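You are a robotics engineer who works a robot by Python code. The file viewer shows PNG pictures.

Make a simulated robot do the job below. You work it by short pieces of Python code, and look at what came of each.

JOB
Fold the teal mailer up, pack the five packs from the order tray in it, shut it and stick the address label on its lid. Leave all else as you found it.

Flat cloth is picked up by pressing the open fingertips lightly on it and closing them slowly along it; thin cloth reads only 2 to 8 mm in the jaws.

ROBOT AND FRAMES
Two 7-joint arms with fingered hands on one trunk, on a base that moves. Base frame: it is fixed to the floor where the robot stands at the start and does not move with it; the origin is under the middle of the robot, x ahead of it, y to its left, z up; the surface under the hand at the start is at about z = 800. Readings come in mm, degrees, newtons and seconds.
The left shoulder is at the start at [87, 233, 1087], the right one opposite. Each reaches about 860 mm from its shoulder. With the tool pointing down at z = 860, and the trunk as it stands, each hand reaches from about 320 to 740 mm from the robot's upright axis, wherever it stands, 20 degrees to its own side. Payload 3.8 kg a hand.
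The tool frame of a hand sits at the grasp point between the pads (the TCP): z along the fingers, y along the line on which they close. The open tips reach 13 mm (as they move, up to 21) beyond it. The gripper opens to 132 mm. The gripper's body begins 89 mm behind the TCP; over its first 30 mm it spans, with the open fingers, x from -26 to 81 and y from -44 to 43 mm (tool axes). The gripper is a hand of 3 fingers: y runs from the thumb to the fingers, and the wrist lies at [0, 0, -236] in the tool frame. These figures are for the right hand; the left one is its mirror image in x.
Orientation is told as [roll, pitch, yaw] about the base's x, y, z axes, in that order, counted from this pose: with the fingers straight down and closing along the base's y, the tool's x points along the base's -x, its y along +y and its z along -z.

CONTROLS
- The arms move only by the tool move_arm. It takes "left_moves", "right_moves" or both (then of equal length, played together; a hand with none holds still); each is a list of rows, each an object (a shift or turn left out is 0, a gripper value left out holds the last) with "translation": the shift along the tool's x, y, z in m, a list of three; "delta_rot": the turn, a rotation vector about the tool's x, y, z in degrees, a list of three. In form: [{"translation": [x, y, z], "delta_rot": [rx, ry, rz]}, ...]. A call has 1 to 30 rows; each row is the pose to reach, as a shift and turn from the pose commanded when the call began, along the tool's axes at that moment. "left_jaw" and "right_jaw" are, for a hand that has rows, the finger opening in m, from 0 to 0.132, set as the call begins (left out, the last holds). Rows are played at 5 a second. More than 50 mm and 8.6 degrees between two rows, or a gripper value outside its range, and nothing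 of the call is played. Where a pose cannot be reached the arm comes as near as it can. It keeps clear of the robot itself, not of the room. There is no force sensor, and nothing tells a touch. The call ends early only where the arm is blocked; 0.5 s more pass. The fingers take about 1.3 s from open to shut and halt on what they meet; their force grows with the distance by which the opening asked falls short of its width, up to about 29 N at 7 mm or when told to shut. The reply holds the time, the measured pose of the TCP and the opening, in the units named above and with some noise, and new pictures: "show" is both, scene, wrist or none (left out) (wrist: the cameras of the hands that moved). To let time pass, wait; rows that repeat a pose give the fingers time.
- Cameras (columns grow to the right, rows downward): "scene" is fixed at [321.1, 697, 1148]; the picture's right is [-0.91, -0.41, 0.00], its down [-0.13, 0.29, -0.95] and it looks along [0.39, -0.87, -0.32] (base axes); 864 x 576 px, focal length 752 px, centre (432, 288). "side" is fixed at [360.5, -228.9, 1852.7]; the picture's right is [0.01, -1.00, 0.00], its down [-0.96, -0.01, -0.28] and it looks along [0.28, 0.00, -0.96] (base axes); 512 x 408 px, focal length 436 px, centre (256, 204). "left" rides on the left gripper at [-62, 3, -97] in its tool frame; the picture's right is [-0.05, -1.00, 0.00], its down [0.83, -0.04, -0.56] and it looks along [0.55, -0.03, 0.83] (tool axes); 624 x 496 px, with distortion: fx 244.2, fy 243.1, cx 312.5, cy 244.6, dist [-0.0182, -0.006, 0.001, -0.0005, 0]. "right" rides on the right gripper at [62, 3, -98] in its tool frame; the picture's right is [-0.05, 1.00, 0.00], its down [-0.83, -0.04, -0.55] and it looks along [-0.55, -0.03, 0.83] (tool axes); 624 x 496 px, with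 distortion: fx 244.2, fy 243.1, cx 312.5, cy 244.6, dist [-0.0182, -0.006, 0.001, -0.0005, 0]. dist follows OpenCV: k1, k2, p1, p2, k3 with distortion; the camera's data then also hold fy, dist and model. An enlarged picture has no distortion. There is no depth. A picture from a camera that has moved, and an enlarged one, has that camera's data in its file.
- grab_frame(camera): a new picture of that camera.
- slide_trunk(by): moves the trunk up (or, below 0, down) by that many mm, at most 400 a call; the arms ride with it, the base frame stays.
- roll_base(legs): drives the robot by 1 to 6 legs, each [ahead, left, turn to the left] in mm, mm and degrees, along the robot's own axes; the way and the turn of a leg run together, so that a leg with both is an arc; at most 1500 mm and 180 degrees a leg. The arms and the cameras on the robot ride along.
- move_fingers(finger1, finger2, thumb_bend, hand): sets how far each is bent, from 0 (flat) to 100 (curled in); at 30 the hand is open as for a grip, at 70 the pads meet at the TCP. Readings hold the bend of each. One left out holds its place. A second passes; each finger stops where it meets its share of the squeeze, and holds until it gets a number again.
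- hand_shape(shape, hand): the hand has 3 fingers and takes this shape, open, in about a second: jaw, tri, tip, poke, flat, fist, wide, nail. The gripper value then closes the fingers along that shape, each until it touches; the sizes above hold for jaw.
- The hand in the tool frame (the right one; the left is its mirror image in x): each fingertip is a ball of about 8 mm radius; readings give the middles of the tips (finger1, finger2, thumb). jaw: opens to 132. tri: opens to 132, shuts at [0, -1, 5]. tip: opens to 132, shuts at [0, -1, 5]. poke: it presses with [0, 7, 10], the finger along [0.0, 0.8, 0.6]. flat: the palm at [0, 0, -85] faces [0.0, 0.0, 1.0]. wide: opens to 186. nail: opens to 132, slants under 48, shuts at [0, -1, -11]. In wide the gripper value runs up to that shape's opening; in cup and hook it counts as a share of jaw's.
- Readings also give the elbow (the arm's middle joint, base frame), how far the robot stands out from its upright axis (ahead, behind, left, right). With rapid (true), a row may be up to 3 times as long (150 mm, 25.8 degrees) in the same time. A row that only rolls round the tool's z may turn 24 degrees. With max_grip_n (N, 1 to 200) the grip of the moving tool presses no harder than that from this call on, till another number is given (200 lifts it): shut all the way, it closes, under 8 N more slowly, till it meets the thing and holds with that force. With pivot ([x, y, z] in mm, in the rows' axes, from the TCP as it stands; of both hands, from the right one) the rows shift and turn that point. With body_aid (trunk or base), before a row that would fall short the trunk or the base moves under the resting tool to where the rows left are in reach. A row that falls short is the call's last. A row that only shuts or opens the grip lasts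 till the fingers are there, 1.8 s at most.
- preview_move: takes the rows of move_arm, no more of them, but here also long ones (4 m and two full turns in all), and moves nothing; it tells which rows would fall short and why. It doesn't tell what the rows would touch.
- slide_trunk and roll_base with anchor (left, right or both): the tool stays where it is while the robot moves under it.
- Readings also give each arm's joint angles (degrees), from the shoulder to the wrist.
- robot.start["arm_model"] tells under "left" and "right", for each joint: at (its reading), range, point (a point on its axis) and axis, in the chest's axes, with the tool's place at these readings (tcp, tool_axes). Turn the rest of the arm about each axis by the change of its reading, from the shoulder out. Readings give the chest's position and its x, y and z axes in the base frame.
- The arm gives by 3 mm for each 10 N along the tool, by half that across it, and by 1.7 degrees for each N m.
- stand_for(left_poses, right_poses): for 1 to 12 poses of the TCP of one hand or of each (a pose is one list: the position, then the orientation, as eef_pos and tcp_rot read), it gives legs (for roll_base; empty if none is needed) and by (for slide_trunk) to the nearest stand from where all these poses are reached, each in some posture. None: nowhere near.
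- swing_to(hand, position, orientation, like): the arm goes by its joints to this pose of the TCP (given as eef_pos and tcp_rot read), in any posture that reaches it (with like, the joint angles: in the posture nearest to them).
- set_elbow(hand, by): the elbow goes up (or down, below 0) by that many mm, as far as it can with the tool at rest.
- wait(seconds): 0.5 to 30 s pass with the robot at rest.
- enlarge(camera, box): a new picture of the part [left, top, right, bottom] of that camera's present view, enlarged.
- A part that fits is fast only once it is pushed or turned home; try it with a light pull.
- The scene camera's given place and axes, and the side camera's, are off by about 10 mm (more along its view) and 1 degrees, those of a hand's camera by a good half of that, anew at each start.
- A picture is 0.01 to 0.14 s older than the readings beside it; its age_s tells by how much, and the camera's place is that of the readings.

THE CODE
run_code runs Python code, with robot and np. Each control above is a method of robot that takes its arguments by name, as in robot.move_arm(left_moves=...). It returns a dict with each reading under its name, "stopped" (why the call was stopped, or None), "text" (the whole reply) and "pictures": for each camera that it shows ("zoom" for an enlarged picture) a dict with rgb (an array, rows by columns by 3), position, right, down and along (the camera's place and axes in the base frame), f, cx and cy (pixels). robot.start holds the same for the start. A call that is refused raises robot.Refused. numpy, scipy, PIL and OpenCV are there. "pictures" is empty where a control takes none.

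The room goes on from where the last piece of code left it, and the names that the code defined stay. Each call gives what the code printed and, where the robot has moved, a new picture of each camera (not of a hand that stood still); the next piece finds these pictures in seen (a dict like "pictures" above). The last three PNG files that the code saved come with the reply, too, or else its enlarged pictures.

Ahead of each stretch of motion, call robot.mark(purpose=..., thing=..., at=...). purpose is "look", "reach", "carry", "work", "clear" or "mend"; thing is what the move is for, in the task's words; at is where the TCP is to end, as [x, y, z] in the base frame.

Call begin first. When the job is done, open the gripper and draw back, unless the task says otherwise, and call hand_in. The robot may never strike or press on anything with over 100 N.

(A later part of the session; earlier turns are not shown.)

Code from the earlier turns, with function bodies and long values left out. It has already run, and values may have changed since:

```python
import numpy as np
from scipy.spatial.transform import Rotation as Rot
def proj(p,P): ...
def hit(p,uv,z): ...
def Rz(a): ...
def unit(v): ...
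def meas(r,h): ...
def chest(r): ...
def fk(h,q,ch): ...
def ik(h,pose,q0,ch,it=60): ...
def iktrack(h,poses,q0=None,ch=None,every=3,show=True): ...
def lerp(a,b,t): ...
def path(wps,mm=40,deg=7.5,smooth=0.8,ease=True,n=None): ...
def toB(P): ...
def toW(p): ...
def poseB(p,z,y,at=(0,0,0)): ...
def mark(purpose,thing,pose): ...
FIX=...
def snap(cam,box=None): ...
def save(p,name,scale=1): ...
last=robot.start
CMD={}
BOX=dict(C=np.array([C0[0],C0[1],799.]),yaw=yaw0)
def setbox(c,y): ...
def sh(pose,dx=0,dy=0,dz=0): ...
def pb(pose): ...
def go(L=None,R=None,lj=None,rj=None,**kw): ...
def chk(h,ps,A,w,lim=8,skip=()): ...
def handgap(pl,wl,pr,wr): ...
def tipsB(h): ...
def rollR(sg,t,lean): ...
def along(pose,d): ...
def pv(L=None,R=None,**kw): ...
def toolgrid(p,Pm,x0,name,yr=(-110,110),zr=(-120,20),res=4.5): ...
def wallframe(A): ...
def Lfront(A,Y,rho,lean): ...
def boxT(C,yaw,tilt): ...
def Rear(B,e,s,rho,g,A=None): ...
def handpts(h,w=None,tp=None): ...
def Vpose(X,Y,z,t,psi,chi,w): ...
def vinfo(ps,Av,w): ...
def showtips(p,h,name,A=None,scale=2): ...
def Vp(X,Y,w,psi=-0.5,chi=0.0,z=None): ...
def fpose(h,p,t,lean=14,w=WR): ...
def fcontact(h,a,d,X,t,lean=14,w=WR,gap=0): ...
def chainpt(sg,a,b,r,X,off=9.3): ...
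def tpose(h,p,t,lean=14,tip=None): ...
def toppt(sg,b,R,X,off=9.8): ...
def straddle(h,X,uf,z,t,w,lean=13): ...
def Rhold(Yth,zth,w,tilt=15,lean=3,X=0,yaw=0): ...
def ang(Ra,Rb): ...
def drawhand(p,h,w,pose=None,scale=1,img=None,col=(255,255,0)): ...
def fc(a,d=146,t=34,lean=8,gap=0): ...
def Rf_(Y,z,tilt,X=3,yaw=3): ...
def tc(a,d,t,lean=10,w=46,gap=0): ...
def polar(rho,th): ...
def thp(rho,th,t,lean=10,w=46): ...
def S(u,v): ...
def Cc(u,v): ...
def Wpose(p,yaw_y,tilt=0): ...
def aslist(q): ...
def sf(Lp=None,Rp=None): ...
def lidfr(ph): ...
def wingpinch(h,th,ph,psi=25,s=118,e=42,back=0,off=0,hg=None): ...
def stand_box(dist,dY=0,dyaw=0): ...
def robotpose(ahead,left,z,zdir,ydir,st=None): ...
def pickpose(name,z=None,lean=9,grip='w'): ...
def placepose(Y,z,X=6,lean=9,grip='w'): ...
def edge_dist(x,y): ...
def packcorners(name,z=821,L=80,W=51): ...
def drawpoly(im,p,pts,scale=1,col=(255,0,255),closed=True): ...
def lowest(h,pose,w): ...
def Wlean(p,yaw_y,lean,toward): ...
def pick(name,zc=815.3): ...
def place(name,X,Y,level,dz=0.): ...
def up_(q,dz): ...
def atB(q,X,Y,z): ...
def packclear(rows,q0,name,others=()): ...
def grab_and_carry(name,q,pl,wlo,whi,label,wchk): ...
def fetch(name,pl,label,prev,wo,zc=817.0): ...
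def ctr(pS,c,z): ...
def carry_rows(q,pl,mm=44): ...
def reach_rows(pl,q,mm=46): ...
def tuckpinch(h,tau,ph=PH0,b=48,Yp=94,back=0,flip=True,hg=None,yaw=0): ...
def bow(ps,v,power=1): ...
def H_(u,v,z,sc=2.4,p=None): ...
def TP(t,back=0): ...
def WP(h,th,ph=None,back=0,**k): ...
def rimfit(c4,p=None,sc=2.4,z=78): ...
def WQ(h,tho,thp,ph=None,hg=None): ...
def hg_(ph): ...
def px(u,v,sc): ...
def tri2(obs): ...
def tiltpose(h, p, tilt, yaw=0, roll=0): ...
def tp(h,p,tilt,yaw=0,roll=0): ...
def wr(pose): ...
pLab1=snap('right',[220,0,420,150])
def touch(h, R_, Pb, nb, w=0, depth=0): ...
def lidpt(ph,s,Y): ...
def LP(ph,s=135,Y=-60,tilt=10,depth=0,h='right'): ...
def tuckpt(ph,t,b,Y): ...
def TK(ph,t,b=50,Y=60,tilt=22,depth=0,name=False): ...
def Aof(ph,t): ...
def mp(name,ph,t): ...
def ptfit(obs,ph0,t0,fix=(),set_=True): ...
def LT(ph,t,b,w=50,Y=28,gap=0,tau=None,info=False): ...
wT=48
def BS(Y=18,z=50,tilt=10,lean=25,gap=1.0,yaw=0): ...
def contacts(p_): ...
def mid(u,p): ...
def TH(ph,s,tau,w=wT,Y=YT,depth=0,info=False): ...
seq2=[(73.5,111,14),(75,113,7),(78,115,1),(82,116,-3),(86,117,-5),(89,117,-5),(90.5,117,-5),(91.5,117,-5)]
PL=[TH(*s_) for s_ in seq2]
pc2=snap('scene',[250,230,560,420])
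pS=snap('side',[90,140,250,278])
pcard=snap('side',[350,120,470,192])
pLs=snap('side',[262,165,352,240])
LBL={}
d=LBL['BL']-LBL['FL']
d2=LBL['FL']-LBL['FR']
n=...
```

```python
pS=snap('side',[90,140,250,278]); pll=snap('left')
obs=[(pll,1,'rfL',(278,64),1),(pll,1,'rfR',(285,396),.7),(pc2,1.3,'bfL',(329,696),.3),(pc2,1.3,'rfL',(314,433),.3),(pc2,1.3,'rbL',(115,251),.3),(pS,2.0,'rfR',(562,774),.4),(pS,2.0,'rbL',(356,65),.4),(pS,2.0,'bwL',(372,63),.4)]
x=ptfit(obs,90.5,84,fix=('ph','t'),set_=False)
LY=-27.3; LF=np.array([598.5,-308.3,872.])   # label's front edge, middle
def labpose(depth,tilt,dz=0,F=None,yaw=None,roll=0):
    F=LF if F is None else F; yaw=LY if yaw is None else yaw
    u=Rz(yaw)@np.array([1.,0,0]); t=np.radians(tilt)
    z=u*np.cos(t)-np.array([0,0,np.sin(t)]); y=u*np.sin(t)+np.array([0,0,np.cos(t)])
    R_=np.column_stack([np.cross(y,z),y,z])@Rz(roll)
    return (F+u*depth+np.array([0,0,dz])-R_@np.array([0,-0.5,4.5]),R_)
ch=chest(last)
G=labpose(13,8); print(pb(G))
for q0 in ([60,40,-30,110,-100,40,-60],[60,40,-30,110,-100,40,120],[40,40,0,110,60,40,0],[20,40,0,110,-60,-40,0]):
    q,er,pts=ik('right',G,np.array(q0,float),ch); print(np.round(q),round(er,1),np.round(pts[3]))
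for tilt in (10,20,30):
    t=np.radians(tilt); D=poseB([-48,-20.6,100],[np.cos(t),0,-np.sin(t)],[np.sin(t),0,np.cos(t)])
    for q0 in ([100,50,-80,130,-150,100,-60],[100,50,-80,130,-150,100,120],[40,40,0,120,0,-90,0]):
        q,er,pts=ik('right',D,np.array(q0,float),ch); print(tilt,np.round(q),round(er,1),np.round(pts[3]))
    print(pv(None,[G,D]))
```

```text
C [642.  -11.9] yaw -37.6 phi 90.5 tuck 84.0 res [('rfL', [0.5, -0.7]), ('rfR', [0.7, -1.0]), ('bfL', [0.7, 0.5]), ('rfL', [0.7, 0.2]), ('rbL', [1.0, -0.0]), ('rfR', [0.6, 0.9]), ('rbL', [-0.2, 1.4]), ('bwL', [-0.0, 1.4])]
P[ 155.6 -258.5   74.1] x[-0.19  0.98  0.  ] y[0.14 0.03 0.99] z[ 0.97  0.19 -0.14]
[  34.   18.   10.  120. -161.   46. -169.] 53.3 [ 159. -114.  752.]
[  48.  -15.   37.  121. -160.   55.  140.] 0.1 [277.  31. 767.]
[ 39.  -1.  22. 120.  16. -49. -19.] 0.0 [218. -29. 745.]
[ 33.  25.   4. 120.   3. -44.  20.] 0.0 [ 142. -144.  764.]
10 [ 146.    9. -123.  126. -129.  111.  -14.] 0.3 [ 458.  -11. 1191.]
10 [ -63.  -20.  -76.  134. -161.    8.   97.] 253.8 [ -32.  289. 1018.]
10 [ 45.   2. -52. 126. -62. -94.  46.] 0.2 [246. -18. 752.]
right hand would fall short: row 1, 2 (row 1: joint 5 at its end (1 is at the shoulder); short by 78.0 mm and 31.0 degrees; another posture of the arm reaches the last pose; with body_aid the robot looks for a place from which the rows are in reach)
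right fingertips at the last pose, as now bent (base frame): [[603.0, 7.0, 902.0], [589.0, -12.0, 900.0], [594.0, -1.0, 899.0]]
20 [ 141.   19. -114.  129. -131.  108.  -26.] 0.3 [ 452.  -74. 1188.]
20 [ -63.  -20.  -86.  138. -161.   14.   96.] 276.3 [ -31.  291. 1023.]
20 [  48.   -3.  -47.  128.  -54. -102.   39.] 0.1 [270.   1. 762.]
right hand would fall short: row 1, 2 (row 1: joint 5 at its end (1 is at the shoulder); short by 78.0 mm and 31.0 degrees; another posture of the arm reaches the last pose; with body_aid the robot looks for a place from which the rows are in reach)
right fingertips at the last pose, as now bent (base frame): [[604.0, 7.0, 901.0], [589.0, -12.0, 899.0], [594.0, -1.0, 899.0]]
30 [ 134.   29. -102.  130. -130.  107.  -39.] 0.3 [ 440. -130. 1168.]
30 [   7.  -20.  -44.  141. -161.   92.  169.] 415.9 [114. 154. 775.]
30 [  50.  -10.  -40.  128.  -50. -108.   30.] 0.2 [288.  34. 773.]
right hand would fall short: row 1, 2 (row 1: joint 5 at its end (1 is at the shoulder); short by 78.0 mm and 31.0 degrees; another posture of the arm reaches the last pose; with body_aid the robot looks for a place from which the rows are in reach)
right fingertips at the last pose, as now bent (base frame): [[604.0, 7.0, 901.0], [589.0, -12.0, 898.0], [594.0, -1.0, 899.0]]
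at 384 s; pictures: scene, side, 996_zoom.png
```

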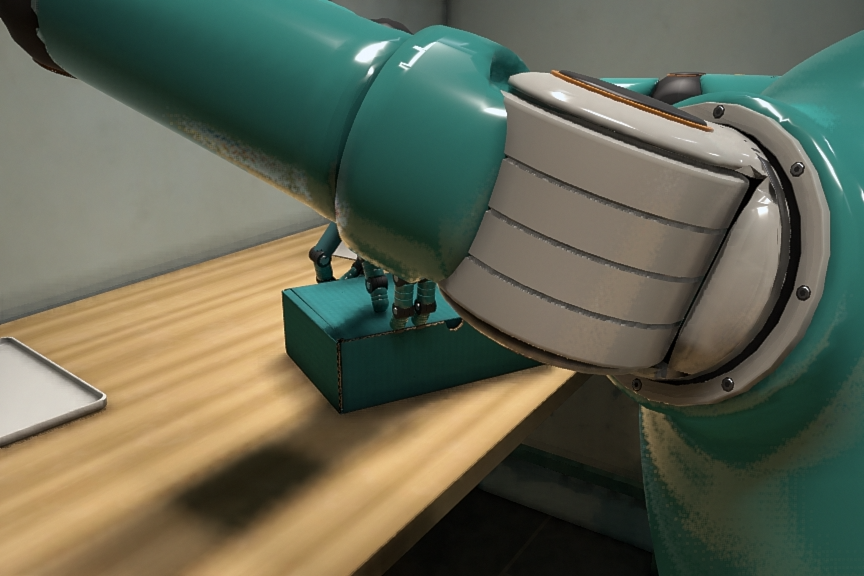

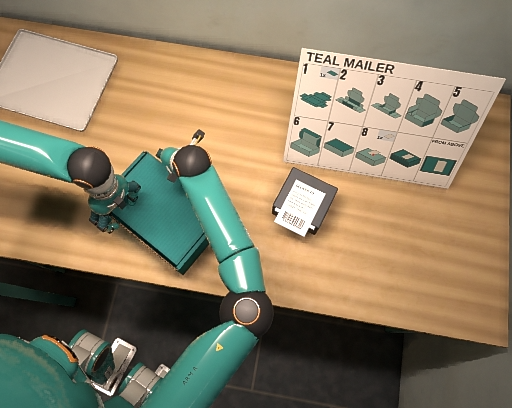

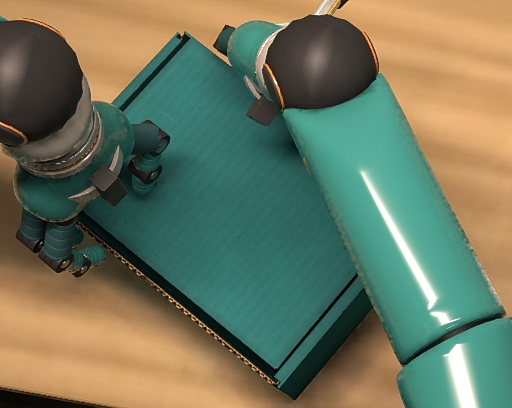

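```python
rng=np.random.default_rng(0)
LIM=np.array(robot.start['arm_model']['right']['range'])
def sols(h,pose,ch,N=40):
    o=[]
    for i in range(N):
        q0=np.array([rng.uniform(0,150),rng.uniform(0,100),rng.uniform(-130,40),rng.uniform(80,130),rng.uniform(-160,160),rng.uniform(-100,100),rng.uniform(-160,160)])
        q,er,pts=ik(h,pose,q0,ch,40)
        if er<1: o.append(np.r_[q,pts[3][2]])
    o.sort(key=lambda q:(q[5]>0,q[7]))
    return o
import time; t0=time.time()
for q in sols('right',G,ch): print(np.round(q))
print(time.time()-t0)
print(np.round(last['right_joint angles']),last['right_elbow'])
```

```text
[ 36.   8.  16. 120.  12. -47.  -5. 744.]
[ 38.   1.  21. 120.  15. -49. -16. 744.]
[ 41.  -6.  27. 120.  17. -51. -25. 749.]
[ 34.  15.  10. 120.   8. -45.   6. 749.]
[ 41.  -6.  27. 120.  17. -51. -26. 749.]
[ 33.  23.   5. 120.   4. -45.  18. 761.]
[ 35.  48. -12. 120. -10. -46.  55. 833.]
[ 38.  58. -21. 120. -14. -48.  70. 876.]
[ 38.  58. -21. 120. -14. -48.  71. 878.]
[ 40.  61. -25. 120. -16. -49.  75. 892.]
[ 45.  67. -33. 120. -18. -51.  85. 924.]
[ 63.  79. -58. 121. -22. -57. 104. 999.]
[ 126.  -17.  140.  121.   16.  -82. -116. 1049.]
[  86.   82.  -87.  122.  -24.  -62.  118. 1056.]
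[  86.   82.  -88.  122.  -24.  -63.  118. 1057.]
[  88.   82.  -91.  122.  -24.  -63.  119. 1061.]
[  90.   82.  -93.  122.  -24.  -63.  120. 1064.]
[  93.   82.  -97.  122.  -24.  -64.  122. 1072.]
[  94.   82.  -98.  122.  -24.  -64.  123. 1074.]
[ -57.  144.   47.  113.  -21.  -67.  141. 1136.]
[  48.  -15.   37.  121. -160.   55.  140.  767.]
[  48.  -15.   37.  121. -160.   55.  140.  767.]
[  48.  -15.   37.  121. -160.   55.  140.  768.]
[  74.   81.  -74.  122.  157.   60.  -68. 1031.]
[  77.   82.  -77.  122.  157.   61.  -66. 1038.]
[  87.   82.  -90.  122.  156.   63.  -61. 1059.]
[  90.   82.  -93.  122.  156.   63.  -60. 1065.]
[ 102.   81. -108.  122.  155.   66.  -53. 1090.]
[ -58.  144.   48.  113.  159.   66.  -39. 1134.]
0.8668525218963623
[110.  40. -73.  72. -82.  60. -38.] [401.7, -214.9, 1063.7]
at 384 s; pictures: none, as the robot has not moved
```

```python
setbox(np.array([643.,-11.5,799.]),-37.7)
def labframe(Fc,yaw,pitch):
    # label frame: origin at the middle of its front (barcode) edge, x along it to the far edge, z its top normal; pitch>0: far end down
    return (np.array(Fc,float),Rz(yaw)@Rot.from_euler('y',pitch,degrees=True).as_matrix())
def grip_in_label(depth=13,skew=0,tilt=0,side=0):
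    t=np.radians(tilt); u=Rz(skew)@np.array([1.,0,0])
    z=u*np.cos(t)-np.array([0,0,np.sin(t)]); y=u*np.sin(t)+np.array([0,0,np.cos(t)])
    R_=np.column_stack([np.cross(y,z),y,z]); return (np.array([depth,side,0.])-R_@np.array([0,-0.5,4.5]),R_)
def comp(a,b): return (a[0]+a[1]@b[0],a[1]@b[1])
def layframe(pitch,L=114.,Xf=57.,Y=-20.6,z=78.):
    p=np.radians(pitch); return labframe(toW(np.array([Xf-L*np.cos(p),Y,z+L*np.sin(p)])),BOX['yaw'],pitch)
for skew in (0,15,30):
    g=grip_in_label(13,skew,5)
    G=comp(labframe(LF,LY,0),g); D=comp(layframe(19),grip_in_label(13,skew,3))
    print('skew',skew)
    for nm,T in (('G',G),('D',D)):
        s_=[q for q in sols('right',T,ch,50) if q[5]<0 and q[0]>0]
        print(nm,[np.round(q).astype(int).tolist() for q in s_[::max(1,len(s_)//5)]])
```

```text
skew 0
G [[36, 4, 18, 119, 15, -42, -12, 741], [39, -4, 25, 119, 19, -45, -25, 745], [32, 32, -1, 119, -5, -40, 34, 779], [34, 48, -14, 119, -16, -43, 61, 833], [80, 81, -82, 121, -29, -63, 118, 1039], [121, 73, -136, 120, -27, -76, 142, 1133]]
D [[46, -9, -42, 129, -55, -99, 30, 764], [40, -15, -40, 128, -59, -92, 26, 764], [39, -17, -40, 128, -59, -90, 25, 766], [52, -2, -45, 129, -50, -107, 37, 772], [55, 0, -47, 129, -48, -110, 39, 777], [144, 22, -113, 130, 51, -105, 152, 1209]]
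skew 15
G [[44, -2, 37, 114, 45, -60, -46, 752], [32, 25, 14, 114, 43, -37, -15, 765], [30, 37, 5, 114, 35, -29, 4, 796], [37, 71, -26, 114, -27, -25, 94, 938], [92, 87, -100, 116, -49, -47, 140, 1083]]
D [[40, -4, -36, 139, -36, -90, 25, 750], [42, -3, -37, 139, -36, -92, 26, 751], [45, 2, -39, 139, -34, -95, 32, 755], [52, 10, -43, 139, -29, -101, 42, 771], [53, 11, -43, 139, -29, -102, 42, 772], [128, 37, -106, 141, 24, -107, 136, 1145]]
skew 30
G [[45, 9, 38, 105, 64, -68, -52, 760], [31, 45, 6, 104, 85, -28, -38, 826], [34, 68, -16, 104, 132, -4, -68, 924], [35, 72, -20, 104, -161, -3, -132, 940], [36, 72, -21, 104, -150, -3, -142, 943], [37, 74, -23, 104, -126, -4, -165, 951]]
D []
at 384 s; pictures: none, as the robot has not moved
```

```python
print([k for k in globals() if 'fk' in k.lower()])
f=globals().get('fk'); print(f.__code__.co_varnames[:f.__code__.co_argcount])
o=fk('right',np.array(last['right_joint angles']),ch); print(type(o),len(o)); print(o[0],o[1]); print(meas(last,'right'))
```

```text
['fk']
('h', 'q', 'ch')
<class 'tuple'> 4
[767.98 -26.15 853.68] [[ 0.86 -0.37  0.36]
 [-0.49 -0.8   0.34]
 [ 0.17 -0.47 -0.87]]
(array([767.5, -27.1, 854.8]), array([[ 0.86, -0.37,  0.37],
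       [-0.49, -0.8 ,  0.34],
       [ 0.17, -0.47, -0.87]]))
at 384 s; pictures: none, as the robot has not moved
```

```python
FIX['label']=(np.array([649.5,-334.6,872.]),LY,np.array([57.5,38.5,1.5]))
AS=Aof(90.5,84)
def swingchk(q0,q1,w=10,N=12,show=True,Lp=None):
    out={}
    for i in range(N+1):
        q=q0+(q1-q0)*i/N; P_,R_,pts,_=fk('right',q,ch)
        c=chk('right',[(P_,R_)],AS,w,lim=60)
        m=min(c.items(),key=lambda kv:kv[1][0]) if c else None
        if show: print(i,toB(P_).round(0),'wrist',toB(P_-236*R_[:,2]).round(0),'elbow',toB(pts[3]).round(0),m,round(handgap(Lp or CMD['left'],wT,(P_,R_),w)))
qn=np.array(last['right_joint angles'])
U=sh(CMD['right'],8,-45,75)
qU,_,_=ik('right',U,qn,ch); print(np.round(qU))
PRE=comp(labframe(LF,LY,0),grip_in_label(-55,0,8)); PRE=(PRE[0]+[0,0,25],PRE[1]); print(pb(PRE))
for q0 in ([33,23,5,120,4,-45,18],[36,52,-15,125,-12,-48,60],[50,70,-40,125,-20,-55,92]):
    q1,er,pts=ik('right',PRE,np.array(q0,float),ch); print('end',np.round(q1),er)
    swingchk(qU,q1)
```

```text
[114.  47. -70.  75. -77.  67. -41.]
P[  87.9 -272.8   99.1] x[-0.18  0.98  0.  ] y[0.14 0.03 0.99] z[ 0.97  0.18 -0.14]
end [ 25.  24.   7. 135.   5. -51.  19.] 0.0732211561537935
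0 [117.  20. 130.] wrist [ 98. -98. 334.] elbow [ -70. -343.  302.] ('B', (37.2, 0)) 96
1 [ 68.  81. 133.] wrist [ 80. -88. 298.] elbow [ -69. -345.  263.] ('lid', (32.2, 0)) 42
2 [ 27. 122. 158.] wrist [ 60. -84. 268.] elbow [ -74. -348.  223.] ('lid', (47.6, 0)) -3
3 [  3. 142. 196.] wrist [ 41. -86. 243.] elbow [ -83. -352.  184.] None -10
4 [ -1. 140. 238.] wrist [ 22. -95. 224.] elbow [ -97. -358.  147.] None -26
5 [ 12. 118. 273.] wrist [   5. -109.  207.] elbow [-116. -365.  111.] None -24
6 [ 39.  78. 294.] wrist [ -12. -128.  193.] elbow [-140. -373.   77.] None -18
7 [ 71.  27. 297.] wrist [ -28. -153.  180.] elbow [-168. -382.   46.] ('SR', (54.9, 0)) 20
8 [100. -33. 281.] wrist [ -45. -182.  168.] elbow [-200. -391.   20.] ('SR', (55.1, 0)) 71
9 [120. -97. 247.] wrist [ -64. -213.  157.] elbow [-236. -400.   -3.] None 108
10 [ 126. -160.  202.] wrist [ -86. -247.  146.] elbow [-275. -408.  -21.] ('SR', (55.0, 0)) 145
11 [ 115. -219.  151.] wrist [-112. -282.  138.] elbow [-317. -416.  -34.] ('label', (53.0, 0)) 185
12 [  88. -273.   99.] wrist [-142. -315.  132.] elbow [-361. -423.  -41.] ('table', (46.2, 0)) 226
end [ 26.  55. -10. 135. -11. -53.  62.] 0.07370099003952217
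0 [117.  20. 130.] wrist [ 98. -98. 334.] elbow [ -70. -343.  302.] ('B', (37.2, 0)) 96
1 [ 89.  56. 125.] wrist [  88. -107.  296.] elbow [ -72. -358.  267.] ('lid', (24.7, 0)) 64
2 [ 67.  80. 135.] wrist [  75. -119.  263.] elbow [ -78. -374.  233.] ('lid', (26.9, 0)) 31
3 [ 55.  89. 155.] wrist [  61. -133.  234.] elbow [ -88. -391.  202.] ('lid', (37.9, 0)) 10
4 [ 54.  83. 177.] wrist [  44. -150.  209.] elbow [-102. -409.  172.] ('B', (45.2, 0)) 9
5 [ 63.  64. 197.] wrist [  26. -169.  188.] elbow [-120. -427.  145.] ('lid', (34.0, 0)) 16
6 [ 78.  32. 210.] wrist [   6. -190.  171.] elbow [-141. -445.  121.] ('lid', (27.9, 0)) 36
7 [ 95. -10. 213.] wrist [ -15. -211.  157.] elbow [-166. -464.  101.] ('lid', (25.0, 0)) 66
8 [110. -59. 206.] wrist [ -38. -233.  145.] elbow [-193. -482.   84.] ('lid', (24.3, 0)) 101
9 [ 119. -113.  189.] wrist [ -62. -255.  138.] elbow [-222. -500.   72.] ('SR', (24.7, 0)) 142
10 [ 120. -168.  163.] wrist [ -87. -277.  133.] elbow [-253. -516.   64.] ('SR', (36.7, 0)) 172
11 [ 110. -222.  132.] wrist [-114. -297.  131.] elbow [-285. -532.   60.] ('label', (41.6, 0)) 197
12 [  88. -273.   99.] wrist [-142. -315.  132.] elbow [-317. -547.   60.] ('table', (46.2, 0)) 226
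end [ 41.  80. -35. 136. -20. -61.  94.] 0.08648774003540875
0 [117.  20. 130.] wrist [ 98. -98. 334.] elbow [ -70. -343.  302.] ('B', (37.2, 0)) 96
1 [104.  38. 124.] wrist [  92. -119.  300.] elbow [ -73. -367.  276.] ('B', (24.7, 0)) 81
2 [ 95.  49. 128.] wrist [  83. -141.  269.] elbow [ -80. -391.  252.] ('B', (23.6, 0)) 63
3 [ 91.  49. 138.] wrist [  70. -163.  241.] elbow [ -91. -415.  230.] ('lid', (26.6, 0)) 49
4 [ 92.  39. 151.] wrist [  55. -184.  216.] elbow [-104. -438.  212.] ('lid', (36.1, 0)) 47
5 [ 98.  20. 162.] wrist [  36. -206.  195.] elbow [-120. -461.  196.] ('B', (18.1, 0)) 61
6 [107.  -9. 170.] wrist [  16. -226.  177.] elbow [-138. -483.  184.] ('lid', (8.0, 0)) 82
7 [115. -44. 172.] wrist [  -7. -245.  162.] elbow [-158. -504.  175.] ('SR', (4.0, 0)) 107
8 [122. -85. 168.] wrist [ -32. -263.  150.] elbow [-178. -524.  170.] ('SR', (8.9, 0)) 130
9 [ 124. -130.  157.] wrist [ -58. -279.  141.] elbow [-199. -542.  168.] ('SR', (22.3, 0)) 162
10 [ 120. -177.  141.] wrist [ -85. -293.  135.] elbow [-220. -558.  170.] ('SR', (40.6, 0)) 189
11 [ 109. -225.  121.] wrist [-113. -305.  132.] elbow [-240. -573.  175.] ('label', (32.0, 0)) 205
12 [  88. -273.   99.] wrist [-142. -315.  132.] elbow [-259. -586.  183.] ('table', (46.2, 0)) 226
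at 384 s; pictures: none, as the robot has not moved
```

```python
def swingcost(q0,q1,N=10):
    Ps=[];cl=99
    for i in range(N+1):
        q=q0+(q1-q0)*i/N; P_,R_,pts,_=fk('right',q,ch); Ps.append((P_,R_))
    Ln=sum(np.linalg.norm(a[0]-b[0]) for a,b in zip(Ps,Ps[1:])); An=sum(np.degrees(Rot.from_matrix(a[1].T@b[1]).magnitude()) for a,b in zip(Ps,Ps[1:]))
    return Ln,An,Ps
ends=[ik('right',PRE,np.array(q0,float),ch)[0] for q0 in ([33,23,5,120,4,-45,18],[33,40,-5,125,-5,-48,40],[36,52,-15,125,-12,-48,60],[40,62,-25,125,-16,-50,75],[50,70,-40,125,-20,-55,92])]
res_=[]
for X,Y,Z in ((120,-200,170),(110,-260,170),(130,-260,200),(90,-240,150)):
  for tilt in (25,40,55):
    for yaw in (0,20,40):
      for roll in (0,40,80):
        M=tiltpose('right',[X,Y,Z],tilt,yaw,roll)
        qm=qU.copy()
        for u in (.25,.5,.75,1): qm,er,_=ik('right',lerp(U,M,u),qm,ch,25)
        if er>1 or qm[5]<25 or abs(qm[4])>150: continue
        L1=np.linalg.norm(M[0]-U[0]); A1=np.degrees(Rot.from_matrix(U[1].T@M[1]).magnitude())
        for k,q1 in enumerate(ends):
            L2,A2_,Ps=swingcost(qm,q1); zmin=min(toB(p_[0])[2] for p_ in Ps)
            res_.append((L1+L2+2*(A1+A2_),(X,Y,Z,tilt,yaw,roll),k,round(L1),round(L2),round(A1),round(A2_),round(zmin),np.round(qm).tolist()))
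res_.sort(key=lambda r:r[0])
for r in res_[:10]: print(r)
print(pb(tiltpose('right',[0,0,0],55,0,80)))
```

```text
(np.float64(1111.590032956636), (130, -260, 200, 55, 40, 80), 4, 289, 310, 54, 203, 99, [96.0, 102.0, -63.0, 114.0, -86.0, 33.0, 1.0])
(np.float64(1112.32438194553), (110, -260, 170, 55, 40, 80), 4, 283, 317, 54, 203, 99, [92.0, 104.0, -65.0, 119.0, -93.0, 27.0, 7.0])
(np.float64(1122.7070610622159), (120, -200, 170, 55, 40, 80), 4, 223, 381, 54, 205, 99, [97.0, 94.0, -66.0, 119.0, -108.0, 34.0, 23.0])
(np.float64(1137.0432600613185), (90, -240, 150, 55, 40, 80), 4, 262, 360, 54, 204, 99, [91.0, 103.0, -66.0, 125.0, -108.0, 27.0, 22.0])
(np.float64(1138.4003706261046), (120, -200, 170, 40, 40, 80), 4, 223, 401, 50, 207, 99, [108.0, 87.0, -69.0, 111.0, -92.0, 54.0, 13.0])
(np.float64(1148.5111241240118), (130, -260, 200, 55, 40, 40), 4, 289, 310, 36, 239, 99, [96.0, 102.0, -63.0, 114.0, -86.0, 33.0, -39.0])
(np.float64(1149.502805196278), (110, -260, 170, 55, 40, 40), 4, 283, 317, 36, 239, 99, [93.0, 104.0, -66.0, 119.0, -93.0, 27.0, -33.0])
(np.float64(1156.4185470475618), (120, -200, 170, 40, 40, 40), 4, 223, 401, 25, 241, 99, [107.0, 87.0, -69.0, 111.0, -92.0, 54.0, -28.0])
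(np.float64(1156.9491132236312), (120, -200, 170, 55, 40, 40), 4, 223, 382, 36, 240, 99, [98.0, 94.0, -67.0, 119.0, -108.0, 34.0, -16.0])
(np.float64(1160.7015790586693), (110, -260, 170, 40, 40, 80), 4, 283, 367, 50, 206, 99, [103.0, 97.0, -67.0, 112.0, -84.0, 51.0, 2.0])
P[0. 0. 0.] x[ 0.1  -0.98  0.14] y[-0.56 -0.17 -0.81] z[ 0.82  0.   -0.57]
at 384 s; pictures: none, as the robot has not moved
```

```python
res_=[]
for X,Y,Z in ((120,-200,170),(110,-260,170),(130,-260,200),(90,-280,140)):
  for tilt in (40,55,70):
    for yaw in (20,40,55):
      for roll in (-30,-60,-90):
        M=tiltpose('right',[X,Y,Z],tilt,yaw,roll)
        qm=qU.copy()
        for u in (.2,.4,.6,.8,1): qm,er,_=ik('right',lerp(U,M,u),qm,ch,20)
        if er>1 or qm[5]<15 or abs(qm[4])>150: continue
        L1=np.linalg.norm(M[0]-U[0]); A1=np.degrees(Rot.from_matrix(U[1].T@M[1]).magnitude())
        for k,q1 in enumerate(ends):
            L2,A2_,Ps=swingcost(qm,q1); zmin=min(toB(p_[0])[2] for p_ in Ps)
            res_.append((round(L1+L2+2*(A1+A2_)),(X,Y,Z,tilt,yaw,roll),k,round(L1),round(L2),round(A1),round(A2_),round(zmin),np.round(qm).tolist()))
res_.sort(key=lambda r:r[0])
for r in res_[:8]: print(r)
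PRE2=(PRE[0],PRE[1]@Rz(180))
ends2=[ik('right',PRE2,q-np.array([0,0,0,0,0,0,180]),ch)[0] for q in ends[1:]]
print([np.round(q).tolist() for q in ends2])
res2=[]
for X,Y,Z in ((120,-200,170),(110,-260,170),(130,-260,200),(90,-280,140)):
  for tilt in (40,55,70):
    for yaw in (20,40,55):
      for roll in (0,30,60):
        M=tiltpose('right',[X,Y,Z],tilt,yaw,roll)
        qm=qU.copy()
        for u in (.2,.4,.6,.8,1): qm,er,_=ik('right',lerp(U,M,u),qm,ch,20)
        if er>1 or qm[5]<15 or abs(qm[4])>150: continue
        L1=np.linalg.norm(M[0]-U[0]); A1=np.degrees(Rot.from_matrix(U[1].T@M[1]).magnitude())
        for k,q1 in enumerate(ends2):
            L2,A2_,Ps=swingcost(qm,q1); zmin=min(toB(p_[0])[2] for p_ in Ps)
            res2.append((round(L1+L2+2*(A1+A2_)),(X,Y,Z,tilt,yaw,roll),k,round(L1),round(L2),round(A1),round(A2_),round(zmin),np.round(qm).tolist()))
res2.sort(key=lambda r:r[0])
for r in res2[:8]: print(r)
```

```text
(1197, (120, -200, 170, 70, 55, -30), 4, 223, 177, 92, 307, 99, [64.0, 92.0, -39.0, 112.0, -64.0, 17.0, -146.0])
(1224, (120, -200, 170, 70, 55, -30), 3, 223, 206, 92, 306, 99, [64.0, 92.0, -39.0, 112.0, -64.0, 17.0, -146.0])
(1257, (120, -200, 170, 70, 55, -30), 2, 223, 241, 92, 305, 99, [64.0, 92.0, -39.0, 112.0, -64.0, 17.0, -146.0])
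(1259, (90, -280, 140, 55, 55, -30), 4, 301, 163, 85, 312, 99, [59.0, 104.0, -37.0, 111.0, -50.0, 29.0, -158.0])
(1262, (110, -260, 170, 70, 55, -30), 4, 283, 183, 92, 307, 99, [36.0, 84.0, -2.0, 109.0, -64.0, 33.0, -154.0])
(1266, (110, -260, 170, 70, 55, -30), 3, 283, 190, 92, 305, 99, [36.0, 84.0, -2.0, 109.0, -64.0, 33.0, -154.0])
(1272, (120, -200, 170, 55, 55, -30), 4, 223, 259, 85, 309, 99, [90.0, 93.0, -58.0, 110.0, -73.0, 33.0, -131.0])
(1277, (130, -260, 200, 70, 55, -30), 4, 289, 192, 92, 307, 99, [45.0, 86.0, -7.0, 104.0, -61.0, 35.0, -154.0])
[[25.0, 42.0, -2.0, 135.0, -4.0, -51.0, -136.0], [26.0, 56.0, -10.0, 135.0, -11.0, -53.0, -118.0], [30.0, 67.0, -19.0, 135.0, -15.0, -56.0, -103.0], [40.0, 80.0, -35.0, 136.0, -20.0, -61.0, -86.0]]
(584, (90, -280, 140, 70, 55, 60), 2, 301, 74, 44, 60, 99, [32.0, 102.0, -19.0, 111.0, -6.0, 19.0, -115.0])
(586, (90, -280, 140, 70, 55, 60), 3, 301, 75, 44, 61, 97, [32.0, 102.0, -19.0, 111.0, -6.0, 19.0, -115.0])
(594, (90, -280, 140, 70, 55, 60), 1, 301, 82, 44, 61, 99, [32.0, 102.0, -19.0, 111.0, -6.0, 19.0, -115.0])
(600, (110, -260, 170, 70, 55, 60), 3, 283, 107, 44, 61, 99, [52.0, 101.0, -32.0, 110.0, -23.0, 19.0, -96.0])
(616, (90, -280, 140, 70, 55, 60), 0, 301, 99, 44, 64, 99, [32.0, 102.0, -19.0, 111.0, -6.0, 19.0, -115.0])
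(620, (110, -260, 170, 70, 55, 60), 2, 283, 124, 44, 62, 99, [52.0, 101.0, -32.0, 110.0, -23.0, 19.0, -96.0])
(636, (90, -280, 140, 70, 55, 30), 2, 301, 72, 49, 83, 99, [28.0, 100.0, -12.0, 110.0, -16.0, 19.0, -137.0])
(637, (90, -280, 140, 70, 55, 30), 3, 301, 72, 49, 83, 99, [28.0, 100.0, -12.0, 110.0, -16.0, 19.0, -137.0])
at 384 s; pictures: none, as the robot has not moved
```

```python
def grip_in_label(depth=14,skew=0,tilt=0,side=0):
    t=np.radians(tilt); u=Rz(skew)@np.array([1.,0,0])
    z=u*np.cos(t)-np.array([0,0,np.sin(t)]); y=-(u*np.sin(t)+np.array([0,0,np.cos(t)]))
    R_=np.column_stack([np.cross(y,z),y,z]); return (np.array([depth,side,0.])-R_@np.array([0,-0.5,4.5]),R_)
PRE=comp(labframe(LF,LY,0),grip_in_label(-40,0,8)); PRE=(PRE[0]+[0,0,6],PRE[1]); print(pb(PRE))
U=sh(CMD['right'],14,-35,62)
for M in (tiltpose('right',[90,-270,150],66,50,60),tiltpose('right',[85,-250,150],66,42,65),tiltpose('right',[85,-260,150],60,55,55)):
    PR=path([CMD['right'],U,M,PRE],mm=42,deg=7.5)
    print(len(PR),chk('right',PR[2:],AS,20,lim=40)); print(pv(None,PR))
    iktrack('right',PR,qn,ch,2)
```

```text
P[ 102.5 -270.1   79.1] x[ 0.18 -0.98  0.  ] y[-0.14 -0.03 -0.99] z[ 0.97  0.18 -0.14]
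18 {'B': (27.1, 0), 'lid': (27.1, 0), 'eBR': (32.6, 2), 'wR': (30.8, 2), 'SR': (31.6, 2), 'IR': (32.5, 2), 'label': (32.5, 13), 'table': (27.1, 15)}
every row is in reach
r 0 [111.  41. -72.  72. -81.  62. -39.] err 0.0 elbow [ 397. -222. 1072.] wrist [ 678. -119. 1075.]
r 2 [110.  53. -69.  83. -80.  61. -37.] err 0.0 elbow [ 350. -265. 1090.] wrist [ 631. -167. 1113.]
r 4 [102.  71. -66. 101. -83.  49. -33.] err 0.0 elbow [ 255. -315. 1090.] wrist [ 539. -220. 1101.]
r 6 [ 91.  88. -62. 112. -81.  33. -35.] err 0.0 elbow [ 156. -331. 1100.] wrist [ 448. -269. 1080.]
r 8 [ 76. 103. -57. 118. -59.  14. -57.] err 0.2 elbow [  77. -318. 1127.] wrist [ 367. -309. 1053.]
r 10 [ 39. 105. -27. 121. -32.  -2. -79.] err 0.2 elbow [  51. -312. 1123.] wrist [ 330. -304. 1017.]
r 12 [ 41. 101. -35. 127. -25. -21. -82.] err 0.0 elbow [  55. -317. 1098.] wrist [ 325. -268.  979.]
r 14 [ 42.  92. -37. 130. -22. -39. -85.] err 0.0 elbow [  65. -322. 1047.] wrist [ 331. -229.  945.]
r 16 [ 42.  80. -38. 131. -22. -55. -86.] err 0.0 elbow [  83. -317.  982.] wrist [ 346. -190.  917.]
r 17 [ 42.  77. -38. 131. -22. -59. -86.] err 0.0 elbow [  88. -313.  965.] wrist [ 351. -181.  911.]
16 {'B': (26.5, 0), 'lid': (26.5, 0), 'eBR': (30.8, 2), 'wR': (28.6, 2), 'SR': (29.5, 2), 'IR': (29.9, 2), 'label': (33.4, 12), 'table': (27.1, 13)}
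every row is in reach
r 0 [111.  41. -72.  72. -81.  62. -39.] err 0.0 elbow [ 397. -222. 1072.] wrist [ 678. -119. 1075.]
r 2 [110.  54. -69.  84. -81.  60. -35.] err 0.0 elbow [ 346. -267. 1091.] wrist [ 627. -165. 1112.]
r 4 [103.  73. -67. 105. -89.  46. -22.] err 0.0 elbow [ 247. -318. 1095.] wrist [ 526. -210. 1098.]
r 6 [ 93.  91. -66. 119. -99.  29. -10.] err 0.0 elbow [ 145. -330. 1110.] wrist [ 430. -247. 1074.]
r 8 [  67.  104.  -49.  126. -134.   13.   27.] err 0.3 elbow [  70. -317. 1125.] wrist [ 354. -270. 1044.]
r 10 [  26.   80.   -2.  129. -145.   30.   27.] err 0.2 elbow [  40. -307.  986.] wrist [ 334. -251. 1000.]
r 12 [  30.   25.   16.  131. -147.   58.  -12.] err 0.3 elbow [ 119. -144.  764.] wrist [ 335. -220.  957.]
r 14 [  37.  -10.   30.  131. -157.   60.  -33.] err 0.1 elbow [218.  18. 745.] wrist [ 346. -188.  919.]
r 15 [  37.  -13.   30.  131. -159.   56.  -33.] err 0.1 elbow [224.  36. 748.] wrist [ 351. -181.  911.]
19 {'B': (27.0, 0), 'lid': (27.0, 0), 'eBR': (33.7, 2), 'wR': (32.2, 2), 'SR': (32.5, 2), 'IR': (33.6, 2), 'label': (32.8, 14), 'table': (27.1, 16)}
every row is in reach
r 0 [111.  41. -72.  72. -81.  62. -39.] err 0.0 elbow [ 397. -222. 1072.] wrist [ 678. -119. 1075.]
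r 2 [111.  53. -69.  82. -79.  62. -39.] err 0.0 elbow [ 351. -264. 1091.] wrist [ 632. -167. 1114.]
r 4 [103.  71. -66. 100. -81.  51. -37.] err 0.0 elbow [ 259. -314. 1092.] wrist [ 543. -221. 1106.]
r 6 [ 92.  88. -61. 111. -77.  38. -43.] err 0.0 elbow [ 160. -331. 1101.] wrist [ 454. -273. 1091.]
r 8 [ 78. 102. -56. 115. -56.  22. -65.] err 0.0 elbow [  81. -320. 1127.] wrist [ 375. -316. 1069.]
r 10 [ 68. 107. -56. 121. -42.   4. -74.] err 0.1 elbow [  60. -312. 1137.] wrist [ 340. -309. 1033.]
r 12 [ 70. 105. -65. 126. -33. -15. -77.] err 0.0 elbow [  65. -315. 1128.] wrist [ 330. -279.  994.]
r 14 [ 67. 100. -66. 130. -29. -34. -75.] err 0.0 elbow [  78. -323. 1102.] wrist [ 329. -244.  959.]
r 16 [ 65.  92. -66. 132. -27. -52. -73.] err 0.0 elbow [ 100. -329. 1063.] wrist [ 338. -207.  929.]
r 18 [ 63.  85. -65. 132. -25. -64. -71.] err 0.0 elbow [ 119. -330. 1027.] wrist [ 351. -181.  911.]
at 384 s; pictures: scene, side
```

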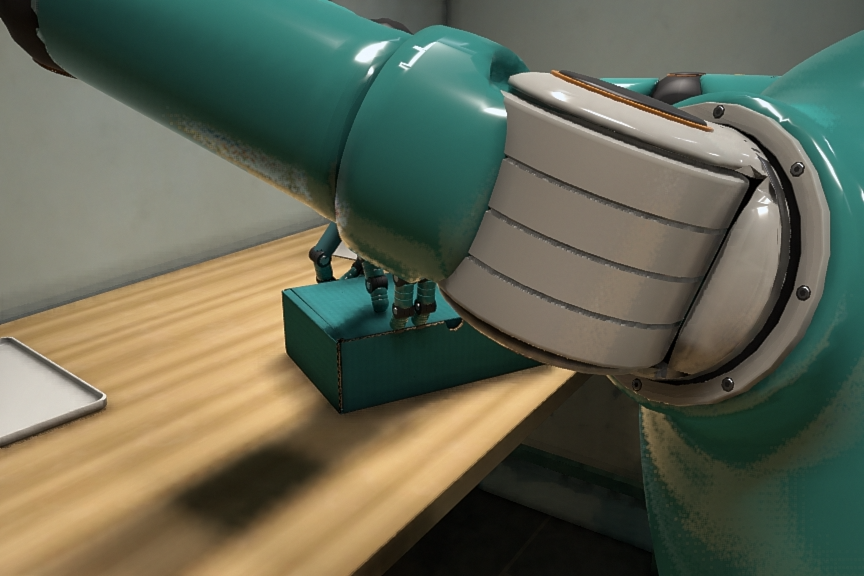

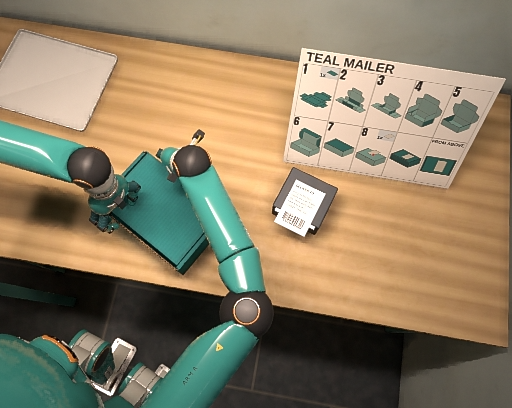

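```python
M=tiltpose('right',[85,-260,150],60,55,55)
PR=path([CMD['right'],U,M,PRE],mm=42,deg=7.5)
g=grip_in_label(14,0,6)
G=comp(labframe(LF,LY,0),g); G2=(G[0]+np.array([-20,10,60.]),G[1]); D=comp(layframe(19),grip_in_label(14,0,3)); D2=sh(D,-5,0,40)
print(pv(None,PR+[G,G2,lerp(G2,D2,.33),lerp(G2,D2,.66),D2,D,sh(D,-45,0,5)]))
print(chk('right',[G],AS,30,lim=40),chk('right',[G],AS,0,lim=40),chk('right',[D],AS,0,lim=40),pb(D))
```

```text
every row is in reach
{'table': (16.9, 0), 'printer': (7.8, 0), 'label': (13.2, 0)} {'table': (23.8, 0), 'printer': (5.8, 0), 'label': (-1.0, 0)} {'F': (3.2, 0), 'lid': (4.9, 0), 'tuck': (4.9, 0)} P[-41.9 -20.6 111.8] x[ 0. -1.  0.] y[-0.37  0.   -0.93] z[ 0.93 -0.   -0.37]
at 384 s; pictures: scene, side
```

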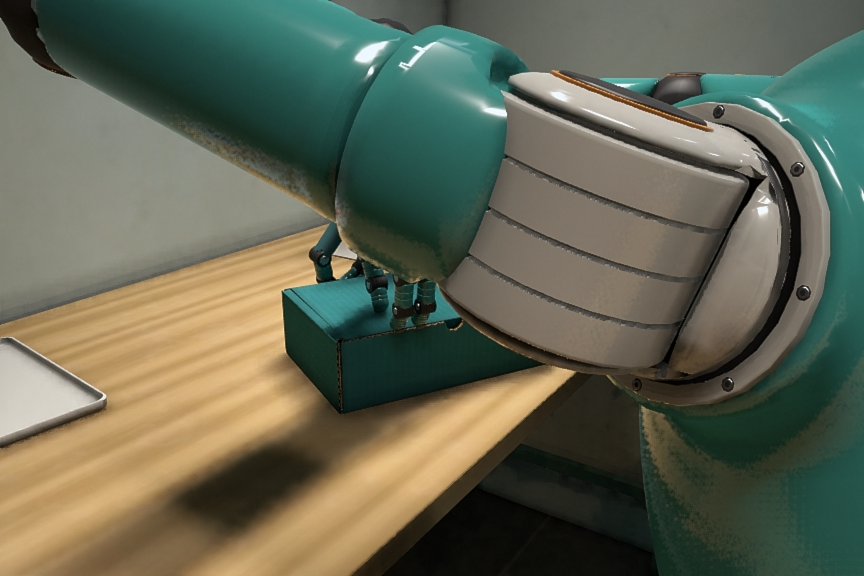

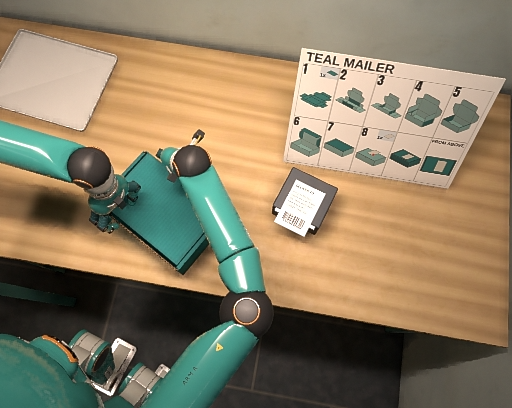

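```python
l0=CMD['left']
PL=[sh(l0,0,0,5),sh(l0,0,0,13),sh(l0,0,0,22),sh(l0,0,0,28)]
print(chk('right',PR,AS,30,lim=30))
mark('reach','address label',PRE)
go(PL,PR,rj=30)
print(pb(meas(last,'right')),pb(PRE),np.round(last['right_joint angles']),last['right_grip_width'],last['right_elbow'])
pll=snap('left'); prr=snap('right')
pc2=snap('scene',[250,230,560,420]); save(pc2,'a.png',1.3)
pr2=snap('right',[200,60,440,300]); save(pr2,'b.png',1.6)
```

```text
{'B': (11.5, 0), 'lid': (11.5, 0), 'table': (24.9, 18)}
P[ 101.5 -270.9   79.2] x[ 0.18 -0.98  0.  ] y[-0.14 -0.03 -0.99] z[ 0.97  0.18 -0.14] P[ 102.5 -270.1   79.1] x[ 0.18 -0.98  0.  ] y[-0.14 -0.03 -0.99] z[ 0.97  0.18 -0.14] [ 72.  87. -76. 132. -26. -66. -67.] 29.1 [130.9, -333.4, 1046.9]
at 389 s; pictures: scene, right, left, side, a.png, b.png
```

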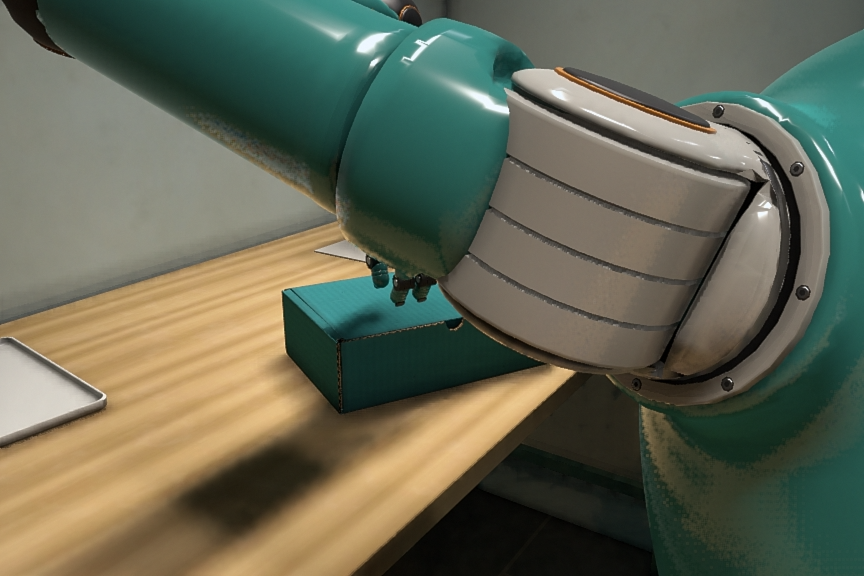

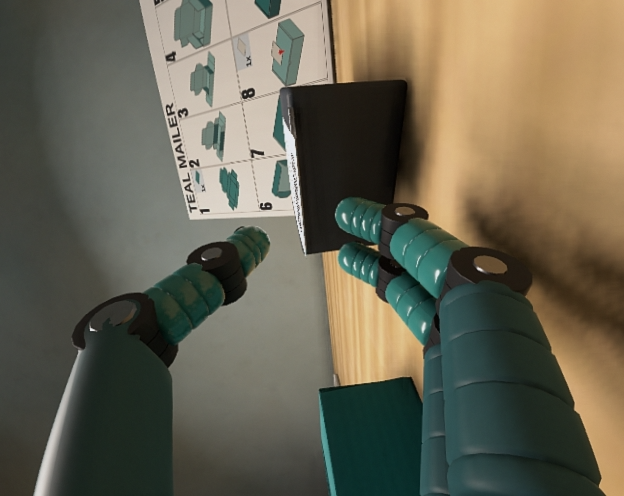

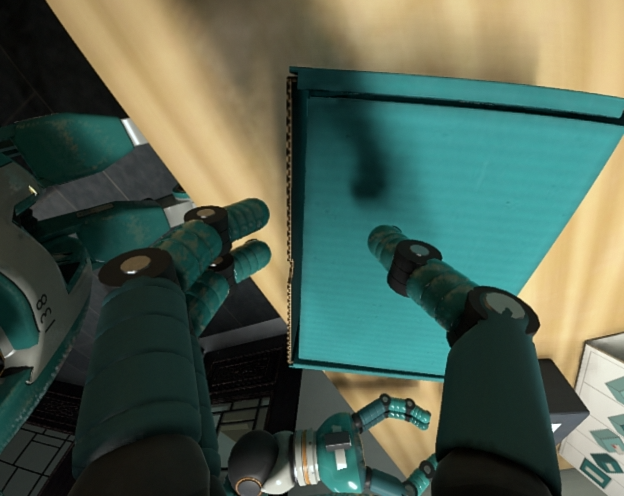

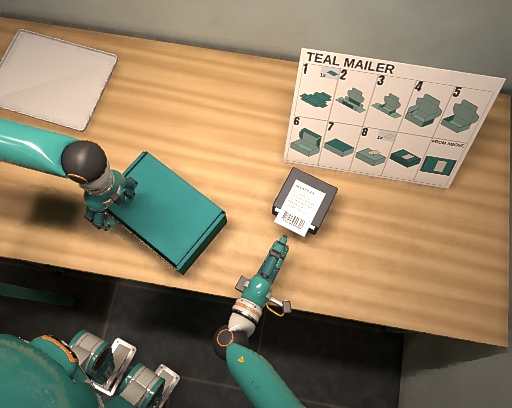

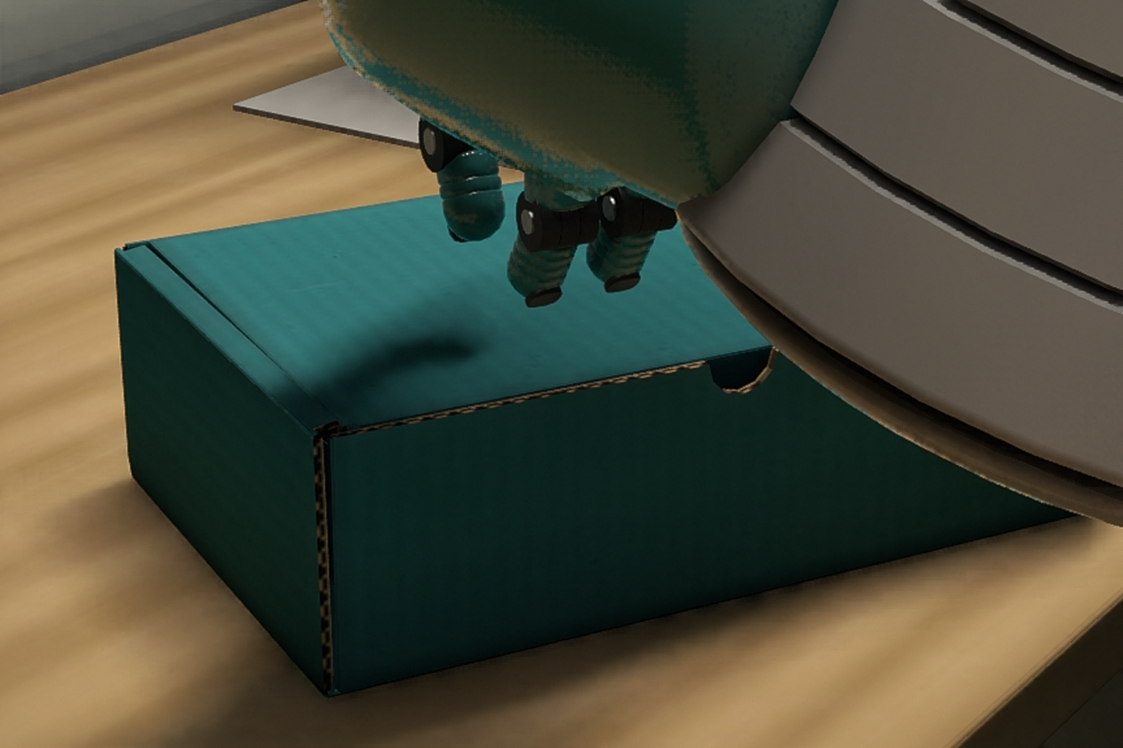

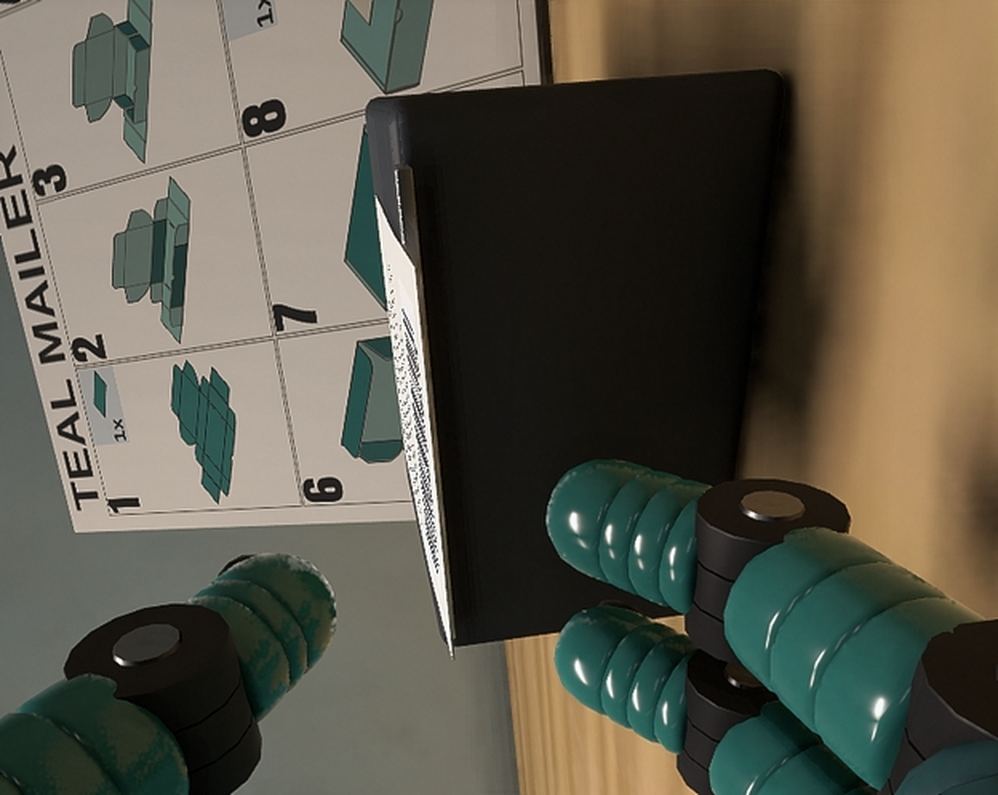

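```python
pts_={}
for nm,a,b,c in (('FL',(157,613),(432,601),(453,657)),('FR',(485,779),(838,464),(415,265)),('BR',(715,316),None,(375,196)),('lipR',(586,703),(846,324),(399,168))):
    ob=[(pLs,px(*a,2.0)),(pr2,px(*c,1.6))]+([(pLab1,px(*b,1.6))] if b else [])
    def ray(p,uv):
        o=np.array(p['position'],float); 
        d=np.array(p['along'])+np.array(p['right'])*(uv[0]-p['cx'])/p['f']+np.array(p['down'])*(uv[1]-p['cy'])/p['f']; return o,unit(d)
    M_=np.zeros((3,3)); b_=np.zeros(3); rs=[]
    for (p,uv),wt in zip(ob,(.3,1,.6)):
        o,d=ray(p,uv); Q=np.eye(3)-np.outer(d,d); M_+=wt*Q; b_+=wt*Q@o; rs.append((o,Q))
    x_=np.linalg.solve(M_,b_); pts_[nm]=x_; print(nm,x_.round(1),[round(float(np.linalg.norm(Q@(x_-o))),1) for o,Q in rs])
for nm,t in zip(('f1','f2','th'),last['right_fingertips']):
    W=meas(last,'right'); w_=W[0]+W[1]@np.array(t); print(nm,w_.round(1),((np.array(proj(pr2,w_)).ravel()[:2]+.5)*1.6-.5).round(0))
```

```text
FL [ 615.1 -272.9  872.4] [2.2, 0.4, 0.9]
FR [ 580.1 -341.7  872.7] [1.8, 0.2, 0.9]
BR [ 684.2 -393.9  874. ] [0.8, 0.2]
lipR [ 597.  -363.5  872.1] [1.6, 0.2, 0.9]
f1 [ 553.6 -300.   855.5] [590. 510.]
f2 [ 564.7 -277.8  854.9] [590. 659.]
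th [ 563.6 -290.7  901.4] [263. 616.]
at 389 s; pictures: none, as the robot has not moved
```

```python
LF=np.array([597.6,-307.3,874.5]); LY=-27.1
FIX['label']=(LF+Rz(LY)@np.array([57.5,0,0]),LY,np.array([57.5,38.5,1.0]))
G=comp(labframe(LF,LY,0),grip_in_label(14,0,6)); G=(G[0]+np.array([0,0,0.3]),G[1])
c0=CMD['right']
PR=[lerp(c0,G,u) for u in (.2,.5,.78,.94,1)]
print(chk('right',PR,AS,30,lim=30))
mark('reach','address label',G)
go(None,PR)
print(pb(meas(last,'right')),pb(G))
pr2=snap('right',[200,60,440,300]); save(pr2,'b.png',1.6)
pLs2=snap('side',[255,175,345,260]); save(pLs2,'a.png',1.8)
```

```text
{'table': (19.7, 4), 'label': (12.7, 2), 'printer': (9.1, 4)}
P[ 154.2 -260.    75.2] x[ 0.19 -0.98  0.  ] y[-0.11 -0.02 -0.99] z[ 0.98  0.19 -0.11] P[ 154.3 -260.1   75.8] x[ 0.18 -0.98  0.  ] y[-0.1  -0.02 -0.99] z[ 0.98  0.18 -0.1 ]
at 390 s; pictures: scene, right, side, b.png, a.png
```

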